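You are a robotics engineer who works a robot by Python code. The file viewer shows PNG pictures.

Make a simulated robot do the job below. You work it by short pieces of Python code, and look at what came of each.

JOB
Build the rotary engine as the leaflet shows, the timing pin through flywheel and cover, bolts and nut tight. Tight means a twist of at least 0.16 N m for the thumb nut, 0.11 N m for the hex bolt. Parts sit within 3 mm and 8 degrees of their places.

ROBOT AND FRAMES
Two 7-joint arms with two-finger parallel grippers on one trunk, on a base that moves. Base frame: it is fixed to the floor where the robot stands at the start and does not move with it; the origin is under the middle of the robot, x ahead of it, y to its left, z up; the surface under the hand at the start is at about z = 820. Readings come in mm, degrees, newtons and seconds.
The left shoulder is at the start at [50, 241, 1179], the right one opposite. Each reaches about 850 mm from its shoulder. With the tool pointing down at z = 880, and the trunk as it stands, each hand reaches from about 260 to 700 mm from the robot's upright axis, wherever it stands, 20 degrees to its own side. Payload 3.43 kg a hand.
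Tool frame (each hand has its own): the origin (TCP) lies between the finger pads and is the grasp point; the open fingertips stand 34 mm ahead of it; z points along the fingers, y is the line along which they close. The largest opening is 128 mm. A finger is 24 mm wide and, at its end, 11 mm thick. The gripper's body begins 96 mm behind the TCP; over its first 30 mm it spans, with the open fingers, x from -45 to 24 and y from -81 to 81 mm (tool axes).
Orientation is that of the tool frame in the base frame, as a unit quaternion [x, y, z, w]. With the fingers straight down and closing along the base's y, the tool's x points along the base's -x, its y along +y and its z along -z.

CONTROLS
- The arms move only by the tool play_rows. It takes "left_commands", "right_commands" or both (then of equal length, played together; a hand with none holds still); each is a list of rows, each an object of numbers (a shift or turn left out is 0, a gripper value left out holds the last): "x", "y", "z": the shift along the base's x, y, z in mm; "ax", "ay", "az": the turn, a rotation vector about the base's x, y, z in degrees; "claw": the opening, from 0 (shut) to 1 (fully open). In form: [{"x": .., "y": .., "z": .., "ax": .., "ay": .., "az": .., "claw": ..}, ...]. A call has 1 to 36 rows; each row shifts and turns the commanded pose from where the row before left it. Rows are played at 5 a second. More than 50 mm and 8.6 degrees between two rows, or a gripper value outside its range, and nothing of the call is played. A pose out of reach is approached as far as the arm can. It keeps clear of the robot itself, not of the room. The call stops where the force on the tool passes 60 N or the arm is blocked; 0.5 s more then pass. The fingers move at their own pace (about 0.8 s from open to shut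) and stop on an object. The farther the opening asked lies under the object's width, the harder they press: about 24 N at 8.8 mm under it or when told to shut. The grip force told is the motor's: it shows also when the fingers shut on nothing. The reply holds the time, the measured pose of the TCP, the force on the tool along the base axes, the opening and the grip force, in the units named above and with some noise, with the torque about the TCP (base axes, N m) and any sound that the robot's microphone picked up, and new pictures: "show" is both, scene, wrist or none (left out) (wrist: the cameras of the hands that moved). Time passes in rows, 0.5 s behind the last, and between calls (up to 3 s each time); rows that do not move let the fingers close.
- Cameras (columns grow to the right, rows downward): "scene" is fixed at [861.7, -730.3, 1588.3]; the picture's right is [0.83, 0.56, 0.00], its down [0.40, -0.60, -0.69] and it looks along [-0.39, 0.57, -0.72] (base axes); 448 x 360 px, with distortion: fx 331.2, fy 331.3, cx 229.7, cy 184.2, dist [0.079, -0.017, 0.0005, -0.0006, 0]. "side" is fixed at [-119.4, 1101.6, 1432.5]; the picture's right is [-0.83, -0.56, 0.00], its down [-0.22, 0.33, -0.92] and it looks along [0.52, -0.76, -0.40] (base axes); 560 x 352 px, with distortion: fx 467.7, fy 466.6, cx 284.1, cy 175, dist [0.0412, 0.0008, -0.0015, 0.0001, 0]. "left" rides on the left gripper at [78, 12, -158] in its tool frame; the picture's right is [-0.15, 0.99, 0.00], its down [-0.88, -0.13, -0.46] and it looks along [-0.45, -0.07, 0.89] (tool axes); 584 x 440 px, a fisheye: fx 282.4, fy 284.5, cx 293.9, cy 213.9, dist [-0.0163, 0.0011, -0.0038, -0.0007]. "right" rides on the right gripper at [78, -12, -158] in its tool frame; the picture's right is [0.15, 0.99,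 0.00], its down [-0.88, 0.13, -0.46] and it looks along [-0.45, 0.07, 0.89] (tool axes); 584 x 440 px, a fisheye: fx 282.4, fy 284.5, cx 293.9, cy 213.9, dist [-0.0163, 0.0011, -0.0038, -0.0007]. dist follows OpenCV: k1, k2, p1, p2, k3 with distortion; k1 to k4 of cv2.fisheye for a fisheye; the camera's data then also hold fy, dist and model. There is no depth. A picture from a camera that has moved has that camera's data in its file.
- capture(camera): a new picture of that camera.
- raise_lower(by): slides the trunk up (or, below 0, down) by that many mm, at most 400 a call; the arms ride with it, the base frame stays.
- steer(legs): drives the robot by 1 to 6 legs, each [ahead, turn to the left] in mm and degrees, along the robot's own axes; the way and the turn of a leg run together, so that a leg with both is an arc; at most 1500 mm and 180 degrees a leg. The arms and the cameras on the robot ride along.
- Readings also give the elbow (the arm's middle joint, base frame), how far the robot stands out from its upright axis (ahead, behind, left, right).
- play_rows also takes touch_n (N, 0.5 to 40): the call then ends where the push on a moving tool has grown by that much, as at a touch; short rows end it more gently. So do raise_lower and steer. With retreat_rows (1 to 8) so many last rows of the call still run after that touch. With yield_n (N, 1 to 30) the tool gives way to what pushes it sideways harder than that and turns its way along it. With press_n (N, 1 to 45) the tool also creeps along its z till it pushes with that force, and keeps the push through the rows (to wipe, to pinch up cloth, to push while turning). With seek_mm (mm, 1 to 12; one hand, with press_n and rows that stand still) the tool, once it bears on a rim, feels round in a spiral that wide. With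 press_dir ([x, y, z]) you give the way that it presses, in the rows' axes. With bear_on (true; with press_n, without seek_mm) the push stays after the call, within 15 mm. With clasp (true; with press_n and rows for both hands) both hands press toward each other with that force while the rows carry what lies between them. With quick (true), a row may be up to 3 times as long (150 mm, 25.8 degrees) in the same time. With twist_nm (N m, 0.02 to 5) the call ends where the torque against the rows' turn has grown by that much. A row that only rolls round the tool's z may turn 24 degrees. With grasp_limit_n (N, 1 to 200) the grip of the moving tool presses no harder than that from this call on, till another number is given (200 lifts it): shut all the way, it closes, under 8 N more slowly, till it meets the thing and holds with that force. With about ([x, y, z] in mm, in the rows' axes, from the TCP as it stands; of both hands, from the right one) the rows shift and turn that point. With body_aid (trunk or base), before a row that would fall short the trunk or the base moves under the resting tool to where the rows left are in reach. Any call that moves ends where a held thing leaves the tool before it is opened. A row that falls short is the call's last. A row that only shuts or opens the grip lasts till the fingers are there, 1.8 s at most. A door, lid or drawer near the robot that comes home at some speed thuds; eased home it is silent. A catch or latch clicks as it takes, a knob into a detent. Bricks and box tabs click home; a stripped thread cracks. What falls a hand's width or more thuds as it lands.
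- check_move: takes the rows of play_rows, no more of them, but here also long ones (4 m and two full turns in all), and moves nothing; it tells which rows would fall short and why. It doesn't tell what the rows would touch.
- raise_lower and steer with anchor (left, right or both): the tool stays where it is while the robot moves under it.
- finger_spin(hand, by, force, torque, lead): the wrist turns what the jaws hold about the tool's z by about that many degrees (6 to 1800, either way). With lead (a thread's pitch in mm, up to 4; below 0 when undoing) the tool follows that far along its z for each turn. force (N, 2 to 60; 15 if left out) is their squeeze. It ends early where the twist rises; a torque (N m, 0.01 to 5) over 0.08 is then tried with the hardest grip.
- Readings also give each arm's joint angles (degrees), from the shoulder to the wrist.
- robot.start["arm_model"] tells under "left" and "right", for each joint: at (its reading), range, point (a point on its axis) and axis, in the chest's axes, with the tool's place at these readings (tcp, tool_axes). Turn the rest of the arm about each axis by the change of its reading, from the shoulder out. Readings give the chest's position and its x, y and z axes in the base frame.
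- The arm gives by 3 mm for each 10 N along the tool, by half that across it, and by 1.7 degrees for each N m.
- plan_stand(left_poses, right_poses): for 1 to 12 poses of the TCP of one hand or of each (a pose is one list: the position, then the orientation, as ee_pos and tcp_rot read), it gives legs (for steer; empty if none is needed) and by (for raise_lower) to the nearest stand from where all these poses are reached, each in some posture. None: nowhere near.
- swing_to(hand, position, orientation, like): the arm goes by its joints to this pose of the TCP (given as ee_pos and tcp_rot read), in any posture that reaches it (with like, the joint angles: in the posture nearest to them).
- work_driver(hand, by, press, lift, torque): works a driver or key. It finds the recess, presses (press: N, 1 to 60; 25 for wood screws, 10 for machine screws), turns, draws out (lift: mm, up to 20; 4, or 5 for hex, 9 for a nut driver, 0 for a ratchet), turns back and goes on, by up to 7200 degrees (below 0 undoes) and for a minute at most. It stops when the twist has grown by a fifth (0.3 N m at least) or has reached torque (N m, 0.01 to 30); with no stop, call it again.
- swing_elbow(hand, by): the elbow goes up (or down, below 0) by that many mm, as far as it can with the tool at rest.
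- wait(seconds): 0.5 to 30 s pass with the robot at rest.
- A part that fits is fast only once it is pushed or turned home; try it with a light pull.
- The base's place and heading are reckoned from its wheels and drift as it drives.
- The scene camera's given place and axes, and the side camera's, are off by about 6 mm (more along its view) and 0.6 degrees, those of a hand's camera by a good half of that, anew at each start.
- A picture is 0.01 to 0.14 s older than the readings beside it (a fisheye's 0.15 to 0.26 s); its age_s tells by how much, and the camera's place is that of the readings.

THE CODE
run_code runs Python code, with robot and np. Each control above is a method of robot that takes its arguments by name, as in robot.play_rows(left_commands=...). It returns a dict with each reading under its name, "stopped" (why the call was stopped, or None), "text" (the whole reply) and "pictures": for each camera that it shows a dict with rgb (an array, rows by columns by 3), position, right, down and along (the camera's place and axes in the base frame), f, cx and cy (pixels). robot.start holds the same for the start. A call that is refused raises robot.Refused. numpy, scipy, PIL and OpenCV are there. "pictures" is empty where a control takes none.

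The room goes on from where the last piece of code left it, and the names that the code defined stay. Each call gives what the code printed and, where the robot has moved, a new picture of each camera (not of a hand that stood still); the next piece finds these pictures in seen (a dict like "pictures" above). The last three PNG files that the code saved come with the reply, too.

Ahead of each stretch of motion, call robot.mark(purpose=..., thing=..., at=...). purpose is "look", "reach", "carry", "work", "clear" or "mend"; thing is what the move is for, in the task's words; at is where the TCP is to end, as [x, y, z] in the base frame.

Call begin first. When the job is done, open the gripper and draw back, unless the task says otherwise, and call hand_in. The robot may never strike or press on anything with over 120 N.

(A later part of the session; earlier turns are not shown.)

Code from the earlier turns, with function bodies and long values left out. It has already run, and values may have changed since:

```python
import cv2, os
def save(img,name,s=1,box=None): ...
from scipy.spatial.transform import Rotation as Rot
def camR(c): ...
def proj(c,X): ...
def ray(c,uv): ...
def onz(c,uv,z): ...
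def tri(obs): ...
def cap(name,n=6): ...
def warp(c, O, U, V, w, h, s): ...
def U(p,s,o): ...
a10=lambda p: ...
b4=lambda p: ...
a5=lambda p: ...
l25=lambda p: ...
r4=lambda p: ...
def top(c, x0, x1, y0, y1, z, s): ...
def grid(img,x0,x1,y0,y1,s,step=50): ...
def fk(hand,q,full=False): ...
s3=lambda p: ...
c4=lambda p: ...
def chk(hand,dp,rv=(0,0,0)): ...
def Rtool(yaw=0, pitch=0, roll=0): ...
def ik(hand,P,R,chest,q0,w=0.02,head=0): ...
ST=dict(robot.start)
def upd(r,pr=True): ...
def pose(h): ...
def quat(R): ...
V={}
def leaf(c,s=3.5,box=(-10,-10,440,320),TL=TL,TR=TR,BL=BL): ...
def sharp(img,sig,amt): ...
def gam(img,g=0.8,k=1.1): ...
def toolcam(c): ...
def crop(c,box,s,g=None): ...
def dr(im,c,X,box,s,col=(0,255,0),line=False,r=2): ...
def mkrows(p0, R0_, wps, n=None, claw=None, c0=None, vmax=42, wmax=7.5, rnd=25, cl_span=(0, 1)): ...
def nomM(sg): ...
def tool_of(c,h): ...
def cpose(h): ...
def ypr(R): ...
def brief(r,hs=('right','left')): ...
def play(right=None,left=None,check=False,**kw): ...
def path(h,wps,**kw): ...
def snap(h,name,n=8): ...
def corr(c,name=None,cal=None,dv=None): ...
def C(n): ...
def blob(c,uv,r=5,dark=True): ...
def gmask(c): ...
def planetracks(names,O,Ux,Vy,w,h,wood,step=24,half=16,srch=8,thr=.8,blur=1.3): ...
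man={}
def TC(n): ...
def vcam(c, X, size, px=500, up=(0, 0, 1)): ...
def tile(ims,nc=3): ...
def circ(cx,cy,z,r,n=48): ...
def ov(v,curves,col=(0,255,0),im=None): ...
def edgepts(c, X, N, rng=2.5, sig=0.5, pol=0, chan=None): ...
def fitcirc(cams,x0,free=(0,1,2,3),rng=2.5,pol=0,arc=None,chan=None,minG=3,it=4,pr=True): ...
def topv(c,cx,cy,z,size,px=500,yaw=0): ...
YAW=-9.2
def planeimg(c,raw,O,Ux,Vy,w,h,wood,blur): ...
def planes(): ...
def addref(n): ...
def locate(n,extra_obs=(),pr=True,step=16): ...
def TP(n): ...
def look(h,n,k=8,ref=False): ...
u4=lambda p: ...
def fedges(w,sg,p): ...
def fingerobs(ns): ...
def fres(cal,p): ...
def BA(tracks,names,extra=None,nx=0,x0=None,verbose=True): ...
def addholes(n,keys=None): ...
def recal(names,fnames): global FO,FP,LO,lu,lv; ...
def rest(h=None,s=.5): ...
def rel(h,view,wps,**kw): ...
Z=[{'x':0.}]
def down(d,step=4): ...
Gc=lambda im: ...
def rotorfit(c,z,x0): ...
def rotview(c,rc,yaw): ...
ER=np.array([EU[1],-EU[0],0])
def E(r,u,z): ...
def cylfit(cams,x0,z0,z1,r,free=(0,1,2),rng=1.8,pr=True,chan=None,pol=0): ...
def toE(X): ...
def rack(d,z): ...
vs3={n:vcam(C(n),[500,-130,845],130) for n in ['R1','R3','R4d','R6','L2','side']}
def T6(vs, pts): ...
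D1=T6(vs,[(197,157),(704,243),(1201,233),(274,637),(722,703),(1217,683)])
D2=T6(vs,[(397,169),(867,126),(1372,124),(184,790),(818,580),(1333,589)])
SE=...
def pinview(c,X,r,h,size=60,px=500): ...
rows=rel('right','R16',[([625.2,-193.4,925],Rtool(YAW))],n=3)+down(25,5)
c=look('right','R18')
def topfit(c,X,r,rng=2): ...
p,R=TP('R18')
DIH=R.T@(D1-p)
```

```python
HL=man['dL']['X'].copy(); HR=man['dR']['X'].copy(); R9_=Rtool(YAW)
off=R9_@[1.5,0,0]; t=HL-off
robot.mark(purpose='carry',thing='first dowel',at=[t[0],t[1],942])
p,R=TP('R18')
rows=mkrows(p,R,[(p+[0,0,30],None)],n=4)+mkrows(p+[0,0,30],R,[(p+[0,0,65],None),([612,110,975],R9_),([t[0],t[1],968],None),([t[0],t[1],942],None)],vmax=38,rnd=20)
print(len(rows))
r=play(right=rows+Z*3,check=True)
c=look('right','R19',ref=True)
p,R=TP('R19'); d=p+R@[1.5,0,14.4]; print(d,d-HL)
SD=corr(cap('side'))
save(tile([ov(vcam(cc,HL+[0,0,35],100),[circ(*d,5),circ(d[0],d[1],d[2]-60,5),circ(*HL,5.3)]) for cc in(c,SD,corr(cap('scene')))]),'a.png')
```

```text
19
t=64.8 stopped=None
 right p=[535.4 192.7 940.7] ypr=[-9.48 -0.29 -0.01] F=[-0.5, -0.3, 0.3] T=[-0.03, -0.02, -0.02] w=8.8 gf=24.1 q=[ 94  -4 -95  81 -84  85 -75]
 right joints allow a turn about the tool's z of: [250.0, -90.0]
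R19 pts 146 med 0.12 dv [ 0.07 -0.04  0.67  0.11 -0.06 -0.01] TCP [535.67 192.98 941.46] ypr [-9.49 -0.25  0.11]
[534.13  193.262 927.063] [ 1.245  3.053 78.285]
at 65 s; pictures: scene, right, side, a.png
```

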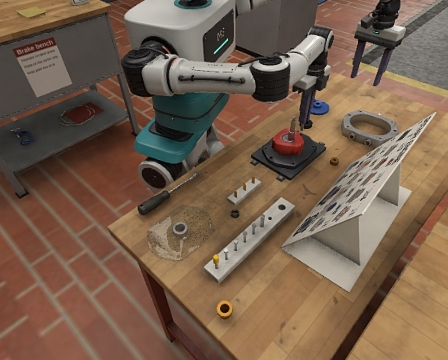

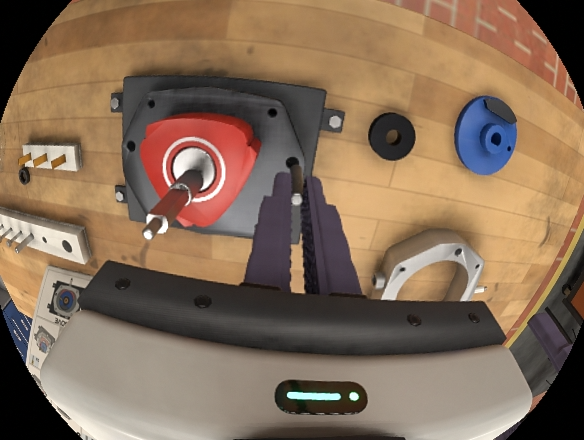

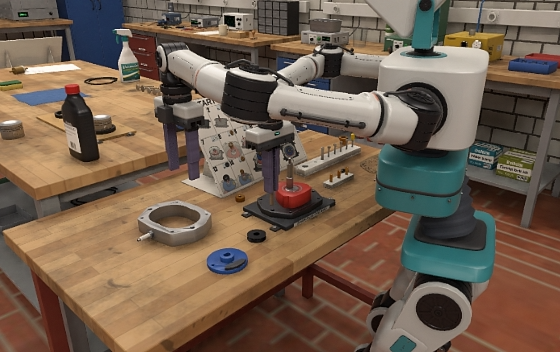

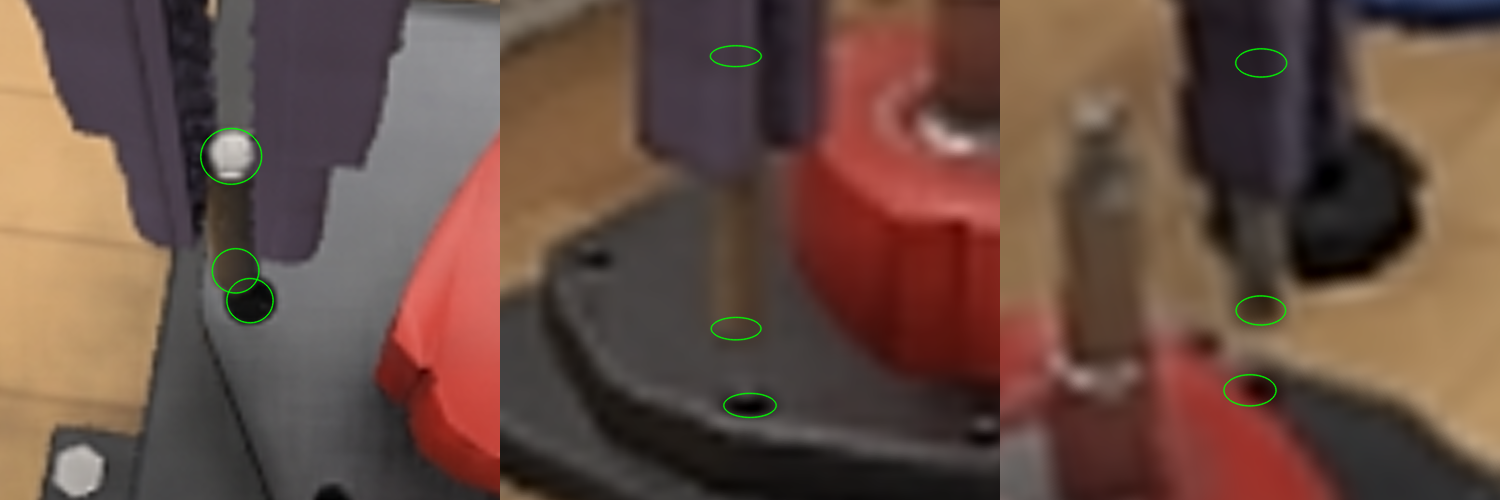

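```python
def aim(h,view,ih,target,R,n=3,tail=3,**kw):
    # move so that the in-hand point ih comes to target
    rows=rel(h,view,[(np.array(target,float)-R@np.array(ih,float),R)],n=n)
    return play(**{h:rows+Z*tail},**kw)
def err(view,ih,target):
    p,R=TP(view); e=p+R@np.array(ih,float)-target; print('err',e.round(2)); return e
tip=[1.5,0,76.4]
r=aim('right','R19',tip,HL+[0,0,4],R9_)
c=look('right','R20'); e=err('R20',tip,HL)
save(tile([ov(vcam(cc,HL+[0,0,15],60),[circ(*(HL+e),5),circ(*HL,5.3)]) for cc in(c,corr(cap('side')))],2),'a.png')
```

```text
t=66.1 stopped=None
 right p=[533.8 186.4 928.7] ypr=[-9.08  0.26 -0.34] F=[-0.4, -0.3, -0.3] T=[0.01, -0.02, -0.01] w=8.8 gf=24.0 q=[ 94  -4 -96  82 -86  84 -74]
 right joints allow a turn about the tool's z of: [250.0, -90.0]
R20 pts 117 med 0.15 dv [-0.4   1.23  0.49  0.16  0.16  0.05] TCP [532.99 188.16 928.97] ypr [-9.03  0.08 -0.21]
err [-1.31 -2.1   3.79]
at 66 s; pictures: scene, right, side, a.png
```

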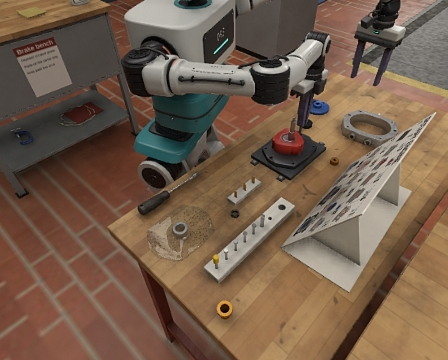

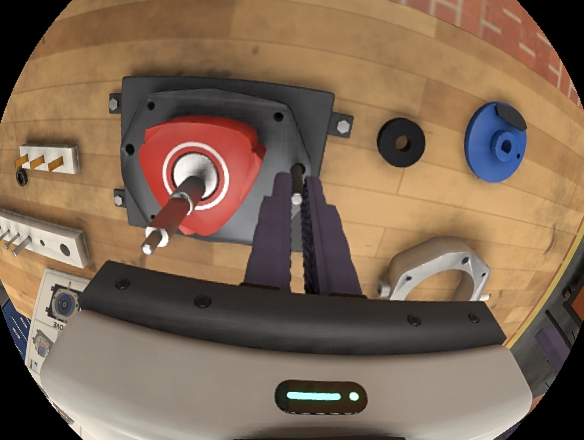

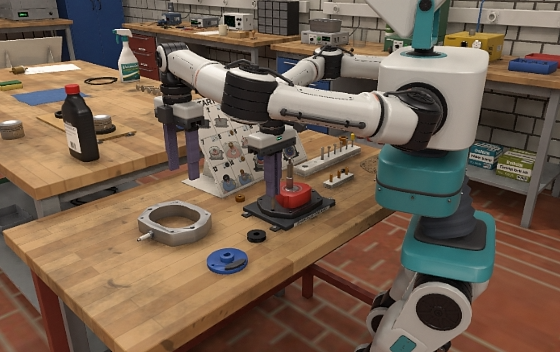

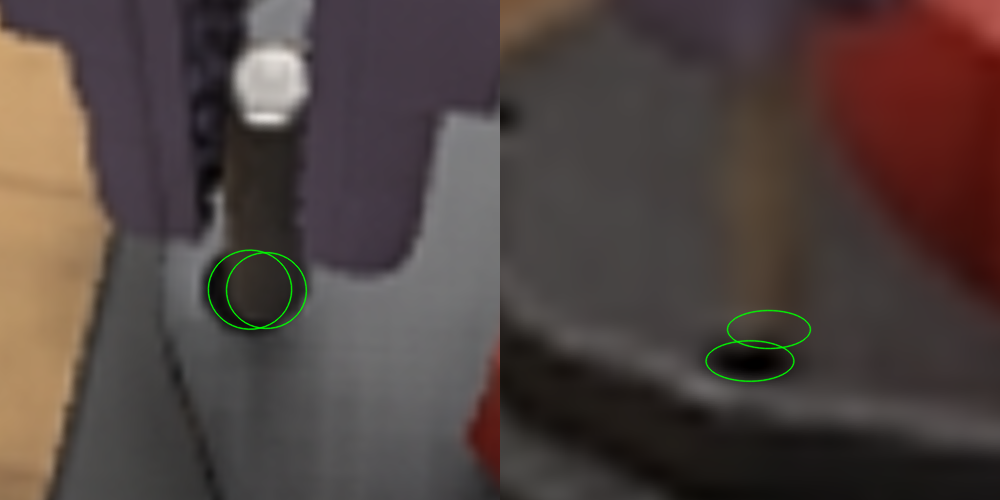

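```python
def nudge(h,d,rv=(0,0,0),n=2,tail=3,**kw):
    row=dict(zip(['x','y','z','ax','ay','az'],[float(v)/n for v in list(d)+list(rv)]))
    return play(**{h:[dict(row) for i in range(n)]+Z*tail},**kw)
r=nudge('right',[1.15,1.9,-2])
c=look('right','R21'); e=err('R21',tip,HL)
save(tile([ov(vcam(cc,HL+[0,0,15],60),[circ(*(HL+e),5),circ(*HL,5.3)]) for cc in(c,corr(cap('side')))],2),'a.png')
```

```text
t=67.2 stopped=None
 right p=[534.1 189.3 927.2] ypr=[-8.91  0.17 -0.24] F=[0.4, -0.7, 0.0] T=[-0.02, 0.0, -0.03] w=8.8 gf=24.1 q=[ 93  -4 -96  81 -86  84 -74]
 right joints allow a turn about the tool's z of: [250.0, -90.0]
R21 pts 126 med 0.13 dv [-0.13  0.86 -0.4   0.02  0.07 -0.1 ] TCP [533.78 190.08 926.69] ypr [-9.01  0.1  -0.23]
err [-0.5  -0.22  1.51]
at 67 s; pictures: scene, side, a.png
```

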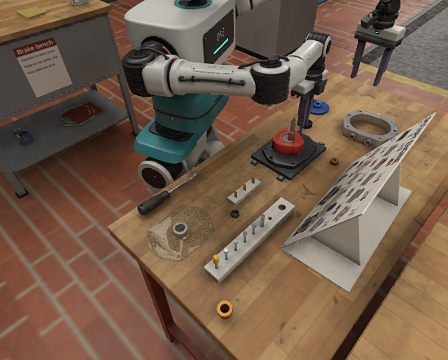

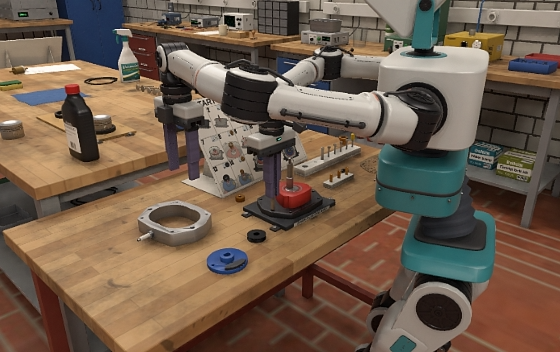

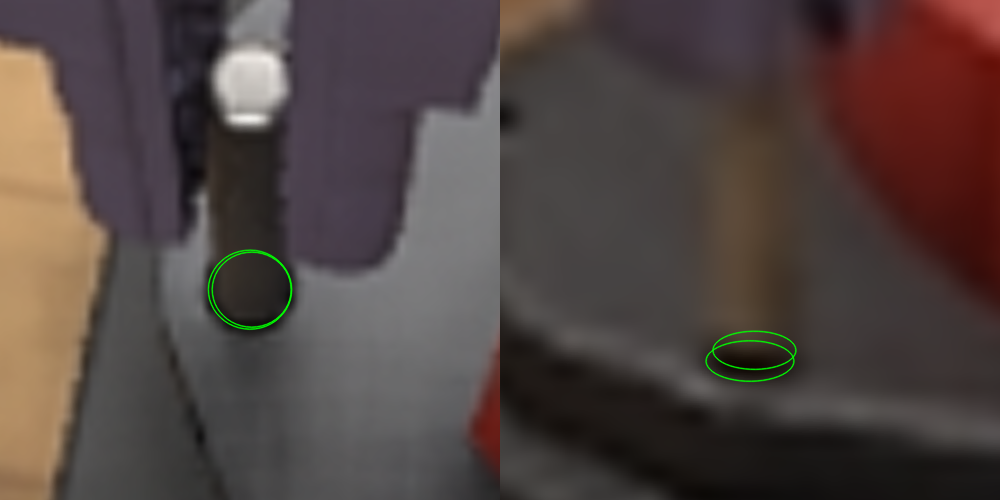

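```python
robot.mark(purpose='carry',thing='first dowel',at=[534.3,190.2,908])
rows=[{'x':.4,'y':.1,'z':-1.5}]+down(6,2)+down(18,3)
r=play(right=rows,touch_n=10)
r=rest('right')
c=look('right','R22'); e=err('R22',tip,HL)
save(tile([vcam(cc,HL+[0,0,25],80)['rgb'] for cc in(c,corr(cap('side')))],2),'a.png')
```

```text
t=70.0 stopped=stopped in row 10 (right hand): the force on the tool changed by as much as was asked; the commanded pose now lies on the row's line, as far along as the tool got
 right p=[533.8 190.3 906.8] ypr=[-9.12  0.19 -0.19] F=[0.4, 0.0, 0.7] T=[-0.01, -0.02, 0.04] w=8.8 gf=24.4 q=[ 92  -5 -98  81 -87  83 -74]
 right joints allow a turn about the tool's z of: [250.0, -90.0] | stopped in row 10 (right hand): the force on the tool changed by as much as was asked; the commanded pose now lies on the row's line, as far along as the tool got
t=70.5 stopped=None
 right p=[533.8 190.3 906.8] ypr=[-9.11  0.18 -0.2 ] F=[0.3, -0.2, 0.7] T=[-0.01, -0.01, 0.02] w=8.8 gf=23.9 q=[ 92  -5 -98  81 -87  83 -74]
R22 pts 107 med 0.13 dv [ 0.5  -0.08  1.56  0.02  0.01  0.09] TCP [534.3  190.42 908.34] ypr [-9.02  0.16 -0.18]
err [  0.11   0.17 -16.84]
at 70 s; pictures: scene, right, side, a.png
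```

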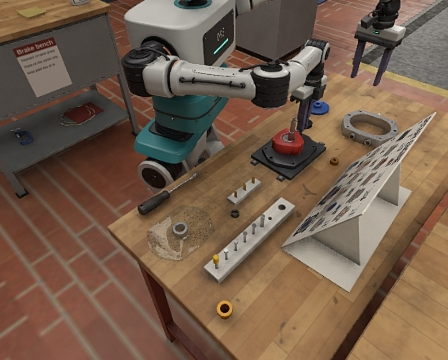

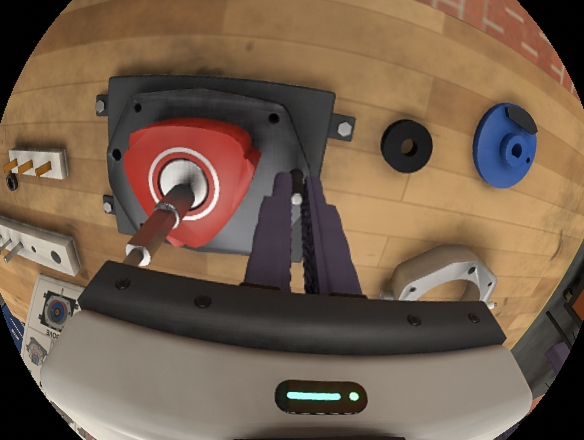

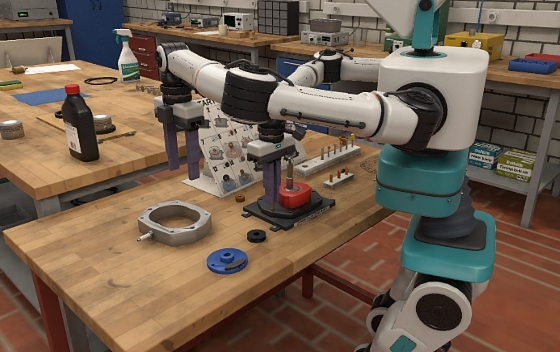

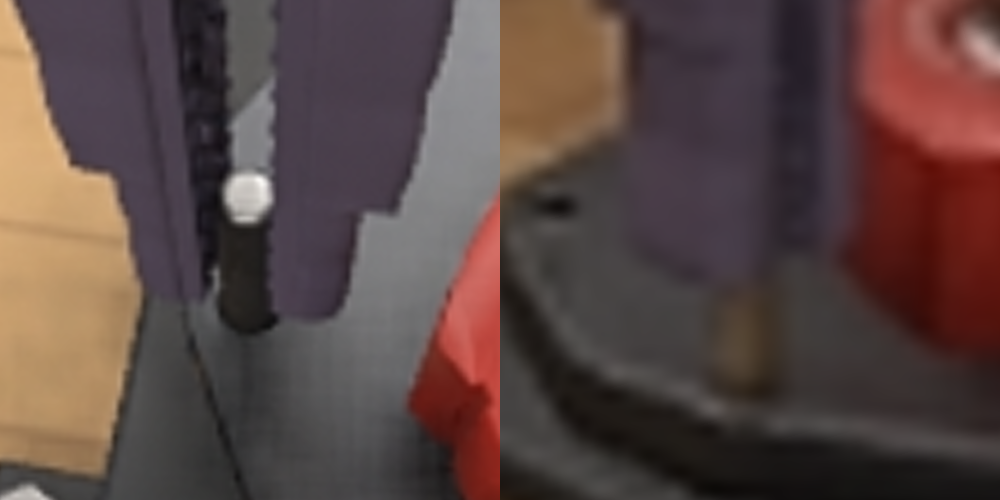

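```python
robot.mark(purpose='work',thing='first dowel',at=[534.3,190.2,907])
r=play(right=Z*5,press_n=20)
r=rest('right')
c=look('right','R23'); e=err('R23',tip,HL)
save(tile([vcam(cc,HL+[0,0,25],80)['rgb'] for cc in(c,corr(cap('side')))],2),'a.png')
```

```text
t=71.6 stopped=None
 right p=[533.7 190.6 906.6] ypr=[-9.13  0.25 -0.16] F=[0.6, -2.7, 20.1] T=[-0.13, 0.01, 0.01] w=8.8 gf=23.6 q=[ 92  -5 -98  81 -87  83 -75]
 right joints allow a turn about the tool's z of: [250.0, -90.0]
t=72.1 stopped=None
 right p=[533.8 190.7 906.6] ypr=[-9.13  0.26 -0.16] F=[0.7, -2.1, 18.4] T=[-0.12, 0.06, -0.02] w=8.8 gf=24.0 q=[ 92  -5 -98  81 -87  83 -74]
R23 pts 103 med 0.13 dv [ 0.7  -0.14  1.6   0.02  0.04  0.08] TCP [534.34 190.68 908.15] ypr [-9.05  0.21 -0.15]
err [  0.22   0.46 -17.03]
at 72 s; pictures: scene, side, a.png
```

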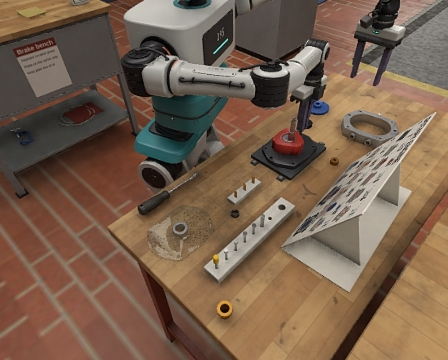

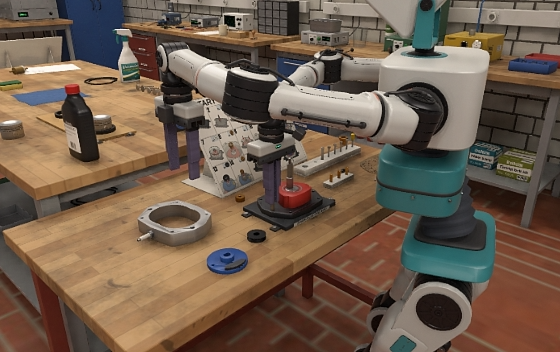

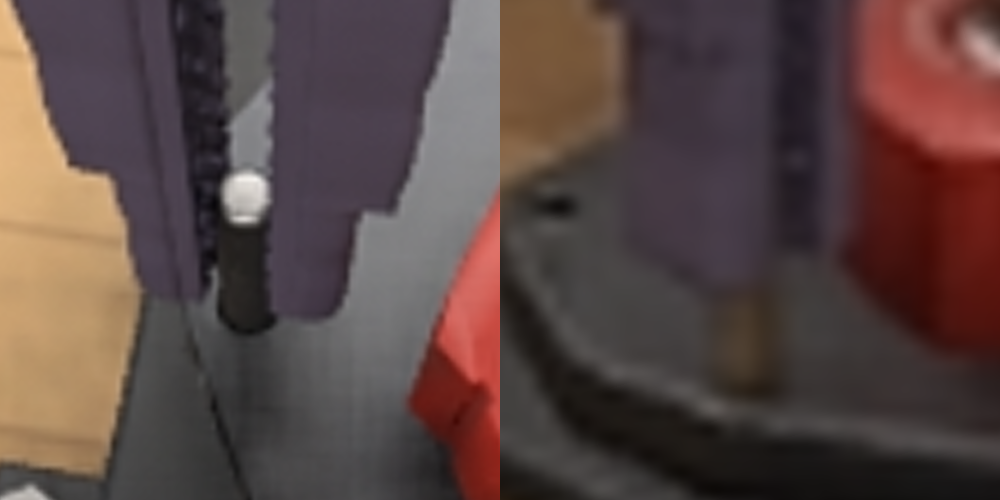

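```python
robot.mark(purpose='clear',thing='first dowel',at=[534,190,955])
r=play(right=[{'z':5.},{'claw':24/128}])
p,R=cpose('right')
robot.mark(purpose='reach',thing='second dowel',at=[619.5,-228,900])
rows=mkrows(p,R,[(p+[0,0,50],None),([612,110,960],R9_),([619.5,-228,955],None),([619.5,-228,932],None)],vmax=40,rnd=16)
print(len(rows))
r=play(right=rows+Z*3,check=True)
c=look('right','R24')
save(tile([pinview(c,D2,5,42.5),ov(vcam(corr(cap('side')),HL+[0,0,25],80),[circ(HL[0],HL[1],894,5),circ(*HL,5)])],2),'a.png')
```

```text
t=72.8 stopped=None
 right p=[534.3 190.3 902.2] ypr=[-9.03  0.18 -0.37] F=[-0.1, -0.3, 0.1] T=[0.0, 0.0, 0.0] w=23.7 gf=0.0 q=[ 91  -5 -98  81 -88  82 -74]
 right joints allow a turn about the tool's z of: [250.0, -90.0]
16
t=76.8 stopped=None
 right p=[ 618.7 -230.4  932.1] ypr=[-9.13 -0.05  0.04] F=[0.4, 0.0, 0.9] T=[-0.02, 0.01, 0.0] w=23.7 gf=0.0 q=[  94   70  -96  114  -90   87 -116]
 right joints allow a turn about the tool's z of: [280.0, -50.0]
R24 pts 130 med 0.16 dv [-0.97 -0.29  0.36  0.06  0.06  0.09] TCP [ 617.57 -230.34  932.41] ypr [-9.03 -0.13  0.09]
at 77 s; pictures: scene, right, side, a.png
```

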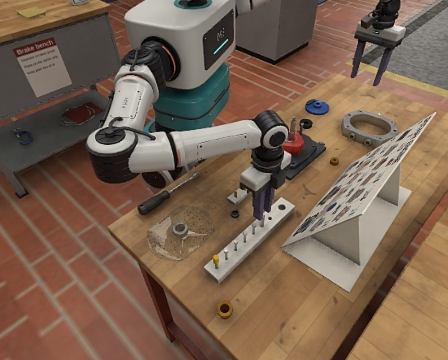

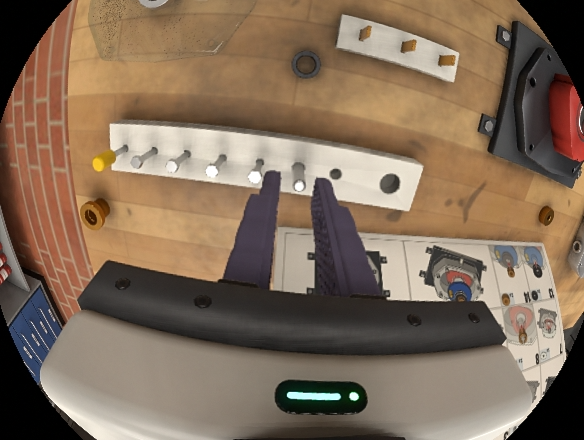

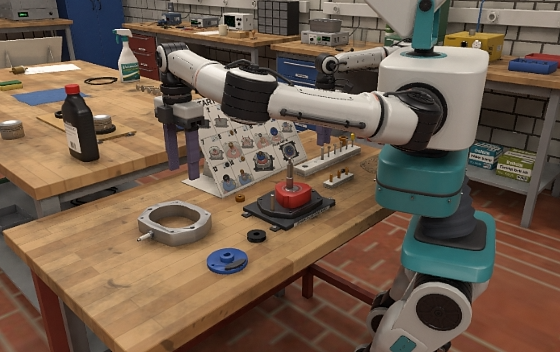

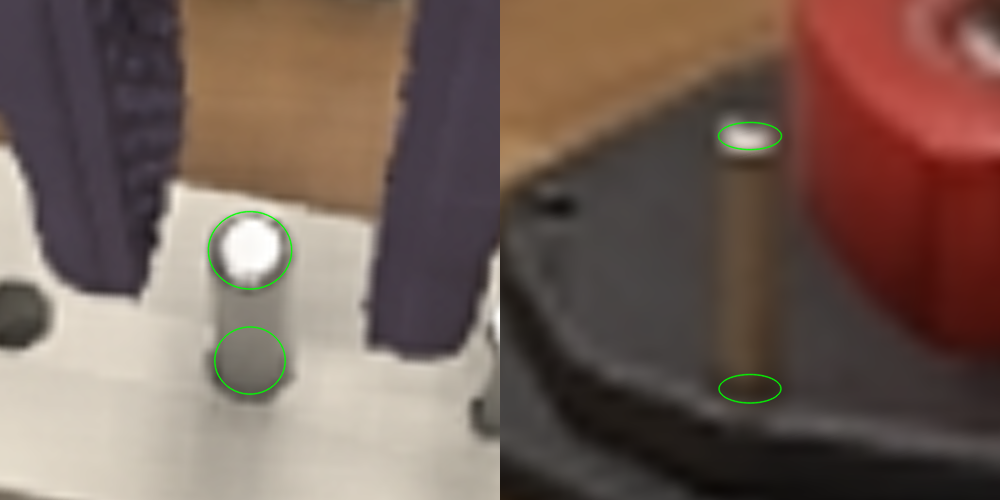

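```python
def approach(h,view,target,R,gain=.6,n=3,first=8,step=5,touch=8):
    p,R0_=TP(view); t=np.array(target,float); d=t-p; rv=np.degrees(Rot.from_matrix(R@R0_.T).as_rotvec())*gain
    rows=[dict(x=d[0]*gain/n,y=d[1]*gain/n,z=-first/n,ax=rv[0]/n,ay=rv[1]/n,az=rv[2]/n) for i in range(n)]
    rem=-d[2]-first
    if rem>0.1: rows+=down(rem,step)
    return play(**{h:rows+Z*2},touch_n=touch)
r=approach('right','R24',[619.5,-228,900.3],R9_,gain=.65)
c=look('right','R25'); e=err('R25',[0,0,14.4],D2)
if r['stopped'] is None and abs(e@ER)<1.0:
    r=play(right=[{'claw':0.}]+Z*2)
    c=look('right','R26'); p,R=TP('R26'); DIH=R.T@(D2-p); print(DIH)
save(pinview(c,D2,5,42.5),'a.png')
```

```text
t=79.0 stopped=None
 right p=[ 621.5 -227.9  901.9] ypr=[-9.57 -0.1   0.22] F=[-0.9, 0.2, 0.0] T=[-0.01, 0.01, 0.0] w=23.7 gf=0.0 q=[  91   69  -99  113  -93   82 -115]
 right joints allow a turn about the tool's z of: [280.0, -50.0]
R25 pts 121 med 0.2 dv [-0.81 -0.23 -0.66 -0.03  0.    0.02] TCP [ 620.63 -228.13  901.24] ypr [-9.55 -0.1   0.19]
err [ 1.06 -0.32  0.84]
t=80.4 stopped=None
 right p=[ 621.6 -228.1  901.5] ypr=[-9.6  -0.06  0.14] F=[-0.2, 0.7, 0.2] T=[0.01, -0.01, -0.01] w=8.9 gf=23.8 q=[  91   69  -99  113  -93   82 -115]
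 right joints allow a turn about the tool's z of: [280.0, -50.0]
R26 pts 123 med 0.18 dv [-0.95 -0.26  0.42  0.07  0.03  0.04] TCP [ 620.57 -228.16  901.91] ypr [-9.56 -0.11  0.2 ]
[ 1.036  0.167 15.91 ]
at 80 s; pictures: scene, right, side, a.png
```

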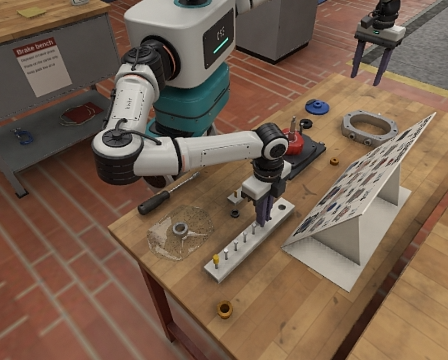

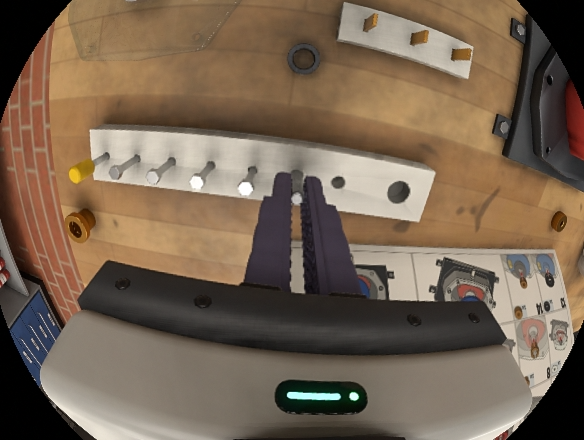

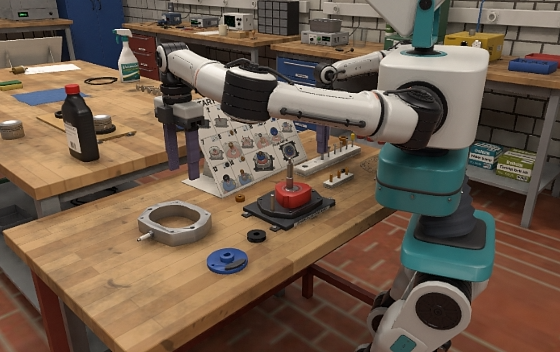

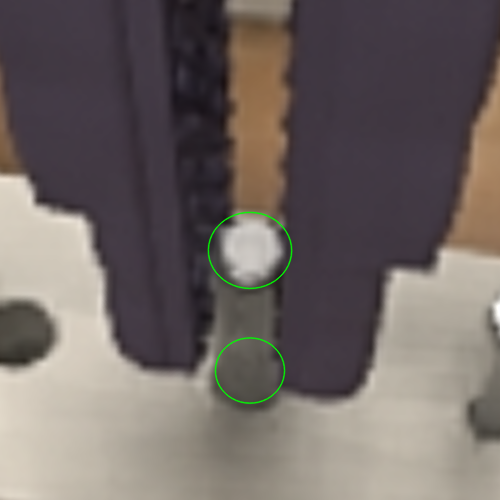

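```python
tip=[1.0,0,77.5]; t=HR-R9_@np.array(tip)
robot.mark(purpose='carry',thing='second dowel',at=[t[0],t[1],909])
p,R=TP('R26')
rows=mkrows(p,R,[(p+[0,0,30],None)],n=4)+mkrows(p+[0,0,30],R,[(p+[0,0,62],None),([t[0],t[1],968],R9_),([t[0],t[1],950],None)],vmax=36,rnd=18)+down(950-(t[2]+7),4)
print(len(rows))
r=play(right=rows+Z*3,check=True)
c=look('right','R27',ref=True); e=err('R27',tip,HR)
save(tile([ov(vcam(cc,HR+[0,0,15],60),[circ(*(HR+e),5),circ(*HR,5.3)]) for cc in(c,corr(cap('scene')))],2),'a.png')
```

```text
21
t=85.3 stopped=None
 right p=[506.9  29.6 932.7] ypr=[-9.05  0.   -0.16] F=[-0.5, 0.3, -0.9] T=[0.01, -0.02, -0.02] w=8.9 gf=23.8 q=[ 95  25 -97 118 -88  84 -67]
 right joints allow a turn about the tool's z of: [240.0, -100.0]
R27 pts 156 med 0.13 dv [-0.78 -0.31 -1.35 -0.   -0.    0.01] TCP [506.1   29.28 931.32] ypr [-9.05  0.   -0.16]
err [-0.93  1.22  5.87]
at 85 s; pictures: scene, right, side, a.png
```

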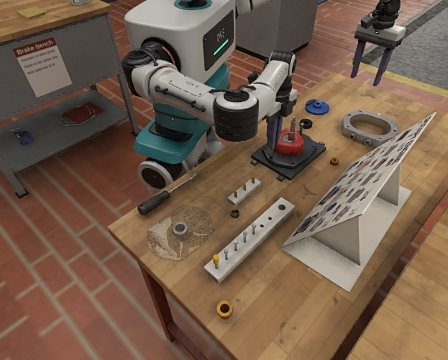

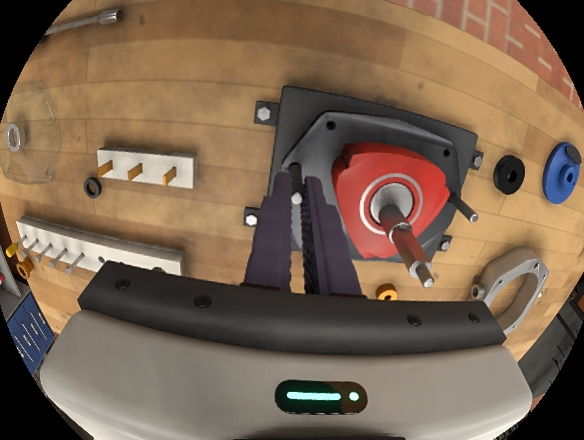

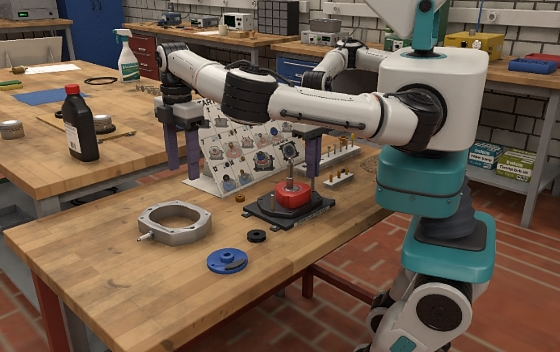

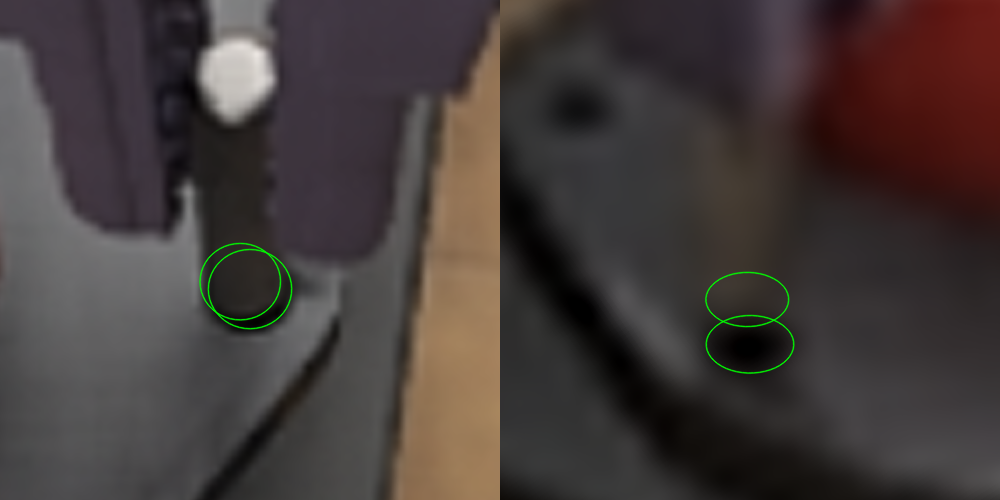

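```python
r=nudge('right',[.75,-1.0,-3.8])
c=look('right','R28'); e=err('R28',tip,HR)
if np.hypot(*e[:2])<.8:
    r=play(right=[{'x':-e[0]*.7,'y':-e[1]*.7,'z':-1.5}]+down(6,2)+down(18,3),touch_n=14)
    r=rest('right'); c=look('right','R29'); e=err('R29',tip,HR)
save(tile([ov(vcam(cc,HR+[0,0,25],80),[circ(*HR,5.3)]) for cc in(c,corr(cap('scene')))],2),'a.png')
```

```text
t=86.4 stopped=None
 right p=[507.8  27.1 927. ] ypr=[-9.11  0.06 -0.18] F=[0.1, -0.3, -1.3] T=[0.0, 0.04, 0.01] w=8.9 gf=24.0 q=[ 95  25 -97 118 -88  84 -67]
 right joints allow a turn about the tool's z of: [240.0, -100.0]
R28 pts 169 med 0.15 dv [-0.16  1.62  0.19  0.03  0.04  0.07] TCP [507.56  28.92 927.08] ypr [-9.04  0.02 -0.15]
err [0.54 0.86 1.63]
at 86 s; pictures: scene, right, side, a.png
```

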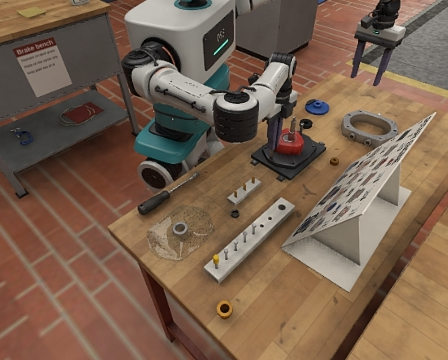

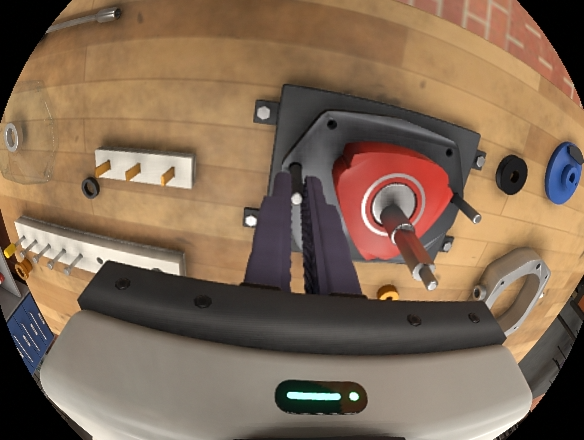

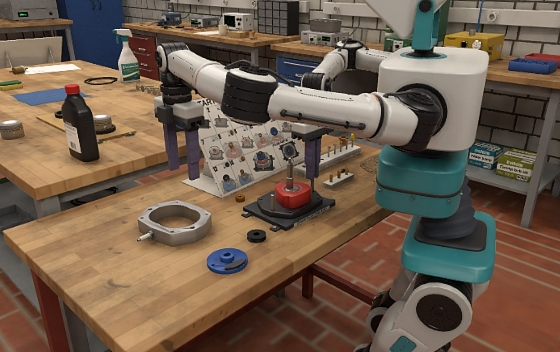

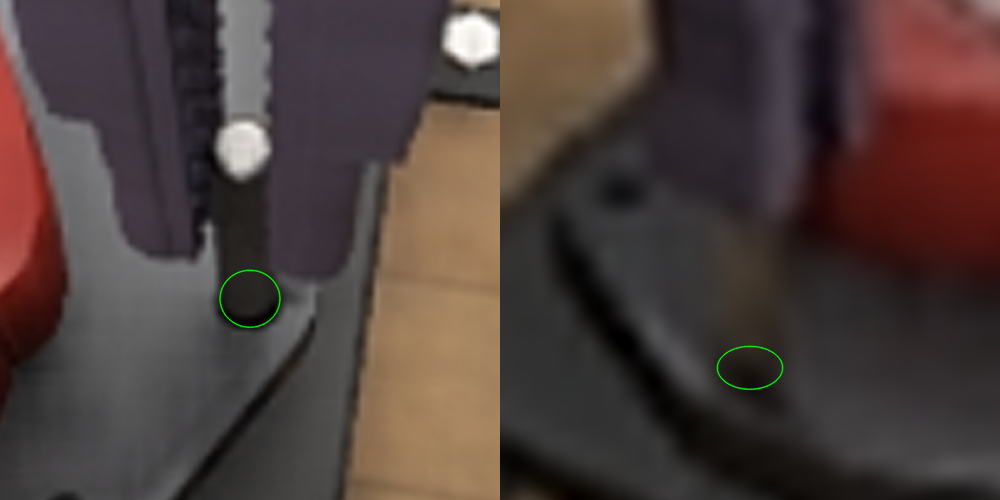

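```python
r=play(right=[{'x':-.4,'y':-.6,'z':-.8}]+down(6,2)+down(19,3),touch_n=14)
r=rest('right'); c=look('right','R29'); e=err('R29',tip,HR)
save(tile([ov(vcam(cc,HR+[0,0,25],80),[circ(*HR,5.3)]) for cc in(c,corr(cap('scene')))],2),'a.png')
```

```text
t=89.3 stopped=stopped in row 11 (right hand): the force on the tool changed by as much as was asked; the commanded pose now lies on the row's line, as far along as the tool got
 right p=[507.6  26.7 910. ] ypr=[-9.04  0.05 -0.1 ] F=[-0.3, -0.8, 0.6] T=[0.04, -0.02, -0.03] w=8.9 gf=24.2 q=[ 93  25 -98 118 -91  83 -67]
 right joints allow a turn about the tool's z of: [240.0, -100.0] | stopped in row 11 (right hand): the force on the tool changed by as much as was asked; the commanded pose now lies on the row's line, as far along as the tool got
t=89.8 stopped=None
 right p=[507.7  26.7 909.9] ypr=[-9.03  0.04 -0.11] F=[0.6, 0.5, 0.0] T=[-0.01, -0.02, 0.01] w=8.9 gf=23.9 q=[ 93  25 -98 118 -91  83 -67]
R29 pts 141 med 0.17 dv [-0.53  1.66  0.08 -0.01 -0.01 -0.01] TCP [507.2   28.35 910.03] ypr [-9.04  0.05 -0.12]
err [  0.24   0.34 -15.42]
at 90 s; pictures: scene, right, side, a.png
```

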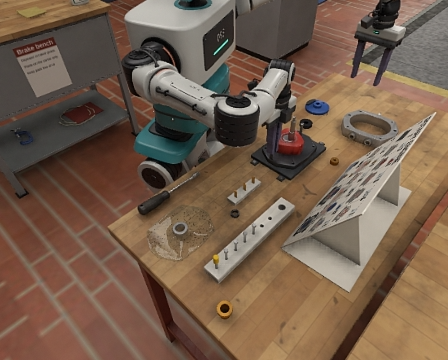

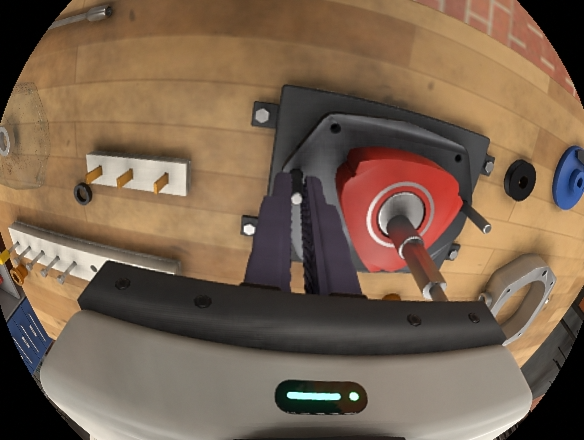

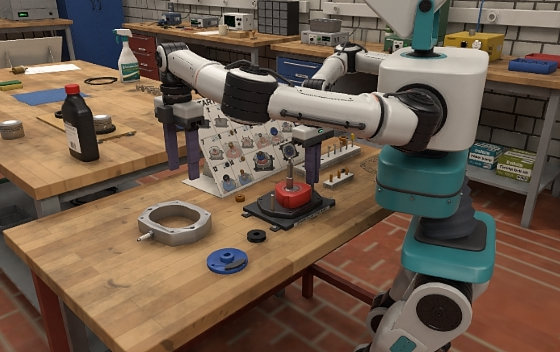

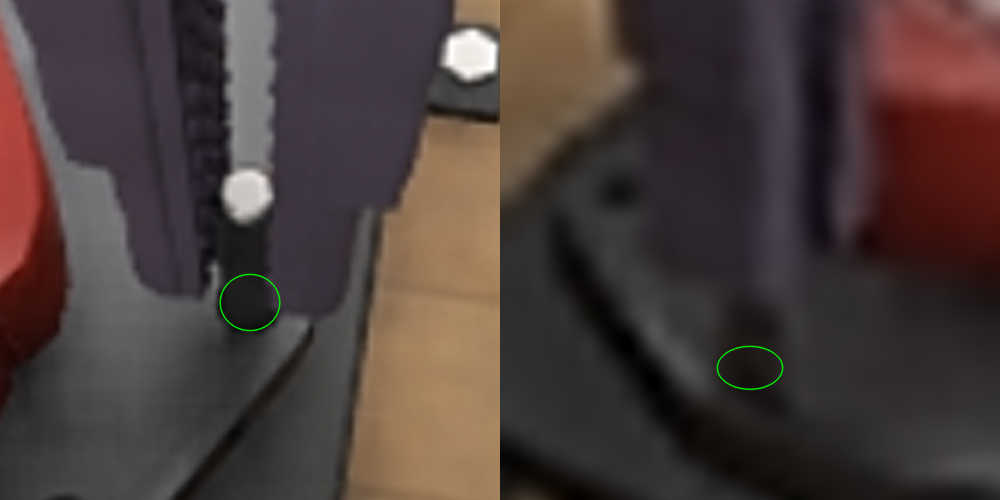

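```python
c=look('left','L4',12)
hp={'bA':(452,315),'bB':(672,238),'dB':(762,367),'bC':(737,460),'dA':(460,456),'bD':(529,516)}
HH={}
for k,p_ in hp.items():
    u=blob(V['L4'],l25(p_),6 if k[0]=='d' else 4.2); X=onz(c,u,855.5); ob=[(c,u)]
    for n in['L2','R13','R14','R6','R3','scene']:
        cc=C(n); uu=proj(cc,X)
        if 6<uu[0]<578 and 6<uu[1]<(258 if n!='scene' else 350) and gmask(V[n])[int(uu[1]),int(uu[0])]:
            b=blob(V[n],uu,3.5 if k[0]=='d' else 2.8)
            if np.linalg.norm(b-uu)<1.5: ob.append((cc,b))
    X2,e=tri(ob) if len(ob)>1 else (X,0); HH[k]=X; print(k,X.round(2),X2.round(2),len(ob),np.abs(e).max())
def fitpose2d(A,B):
    A=np.array(A)[:,:2];B=np.array(B)[:,:2]; a=A-A.mean(0); b=B-B.mean(0)
    th=np.arctan2((a[:,0]*b[:,1]-a[:,1]*b[:,0]).sum(),(a*b).sum()); Rm=np.array([[np.cos(th),-np.sin(th)],[np.sin(th),np.cos(th)]])
    t=B.mean(0)-Rm@A.mean(0); return np.degrees(th),t,np.abs(A@Rm.T+t-B).max(),np.sqrt((b*b).sum()/(a*a).sum())
# engine-frame model (u, left)
MOD={k:np.array([toE(t['X'])[1],-toE(t['X'])[0]]) for k,t in man.items()}; print(MOD)
HK={'bA':'bFL','bB':'bFR','dB':'dR','bC':'bNR','dA':'dL','bD':'bNL'}
hy,ht,e,s=fitpose2d([MOD[HK[k]] for k in hp],[HH[k] for k in hp]); print(hy,ht,e,s)
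im=topv(c,ht[0],ht[1],855.5,220,1100,yaw=hy)
for a in range(-100,101,10):
    for b in range(-100,101,10): cv2.drawMarker(im,(int(549.5+5*a),int(549.5-5*b)),(0,255,0) if a%50 or b%50 else (255,0,0),cv2.MARKER_CROSS,5,1)
save(im,'a.png')
```

```text
L4 pts 172 med 0.12 dv [ 1.01  0.15  0.47  0.09  0.03 -0.02] TCP [ 650.04  385.39 1029.96] ypr [79.78  0.09 -0.28]
bA [771.86 308.02 855.5 ] [772.43 308.09 854.24] 4 0.2
bB [656.1  314.94 855.5 ] [656.33 315.02 854.22] 5 0.2
dB [636.58 386.99 855.5 ] [636.41 387.29 854.54] 4 0.2
bC [663.1  428.39 855.5 ] [662.93 428.39 855.28] 4 0.2
dA [799.93 377.3  855.5 ] [800.56 377.58 854.35] 5 0.2
bD [778.62 421.51 855.5 ] [778.72 421.82 854.58] 5 0.3
{'c': array([ 0., -0.]), 'dR': array([-14.552, -82.28 ]), 'dL': array([-13.969,  82.135]), 'bNR': array([-57.509, -57.807]), 'bNL': array([-57.365,  58.39 ]), 'bFR': array([ 56.63 , -58.654]), 'bFL': array([57.348, 57.565])}
-93.15010387694406 [717.536 367.957] 0.5140516836817142 0.9952142684235945
at 90 s; pictures: a.png
```

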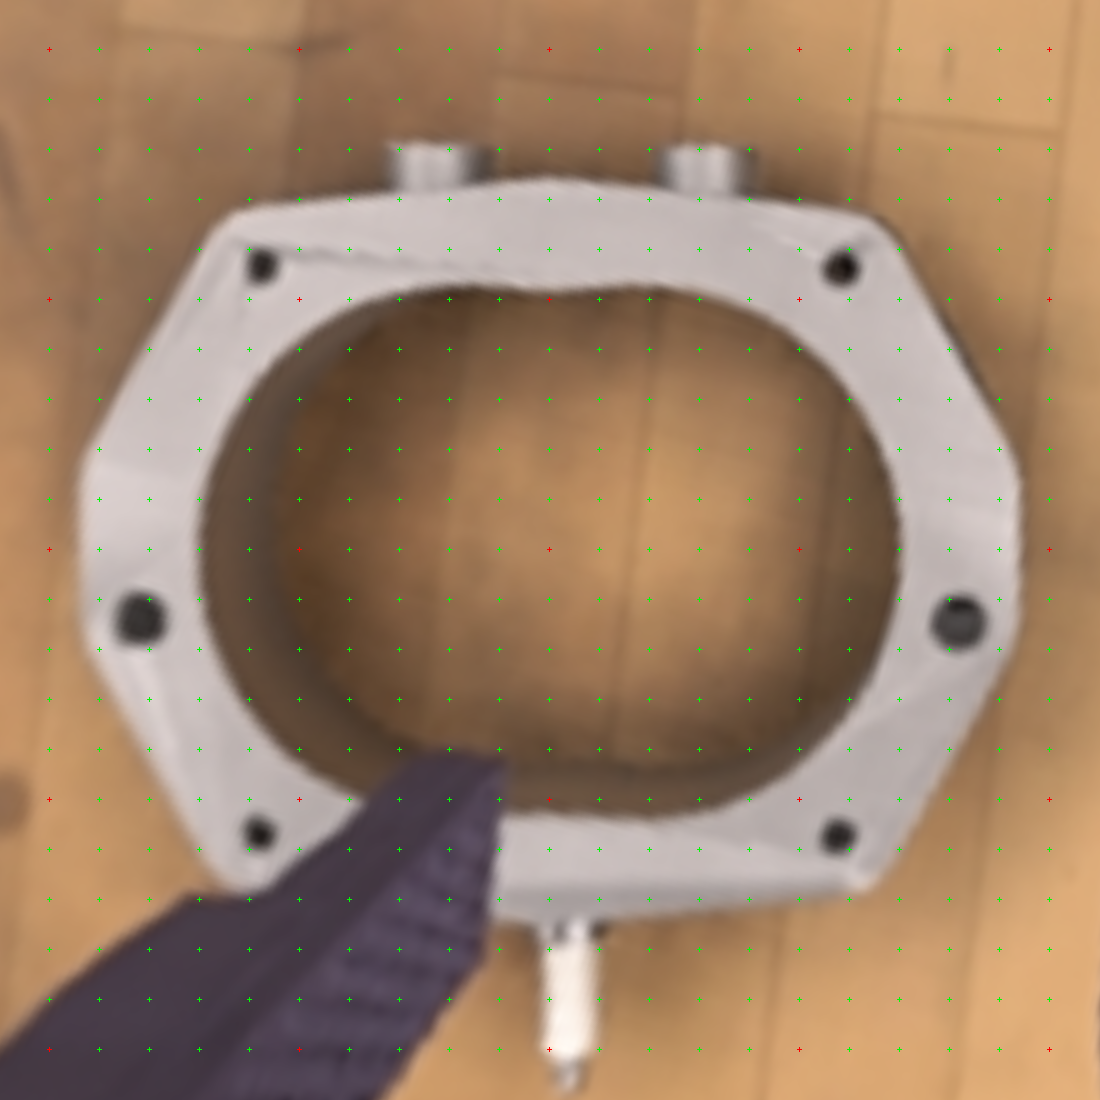

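```python
for n,sgn in(('R4d',-1),):
    c=TC(n); w=c['grip']/2
    im=warp(c,[12,-55,-70],[0,1,0],[0,0,1],110,115,9)
    for y in range(-50,51,5):
        for z in range(-70,41,10): cv2.drawMarker(im,(int((y+55)*9),int((z+70)*9)),(0,255,0) if z or y else (255,0,0),cv2.MARKER_CROSS,5,1)
    print(w)
save(gam(im,.7,1),'a.png')
ch=np.array(ST['chest position']); hd=11.2
for p_,y_ in(([717.6,368.1,866],86.85),([717.6,368.1,1030],86.85),([533.5,106.9,1030],170.8),([533.5,106.9,895],170.8)):
    q,e=ik('left',p_,Rtool(y_),ch,ST['left_joint angles'],head=hd); print(q.round(),round(e,1))
```

```text
16.0
[  88.   23. -103.   49.  -82.   78.  -79.] 0.0
[ 103.   22. -100.   47.  -78.   95.  -80.] 0.0
[ 124.   14. -111.  102.  -59.   74.   57.] 0.0
[  94.   16. -102.  104.  -89.   78.   67.] 0.0
at 90 s; pictures: a.png
```

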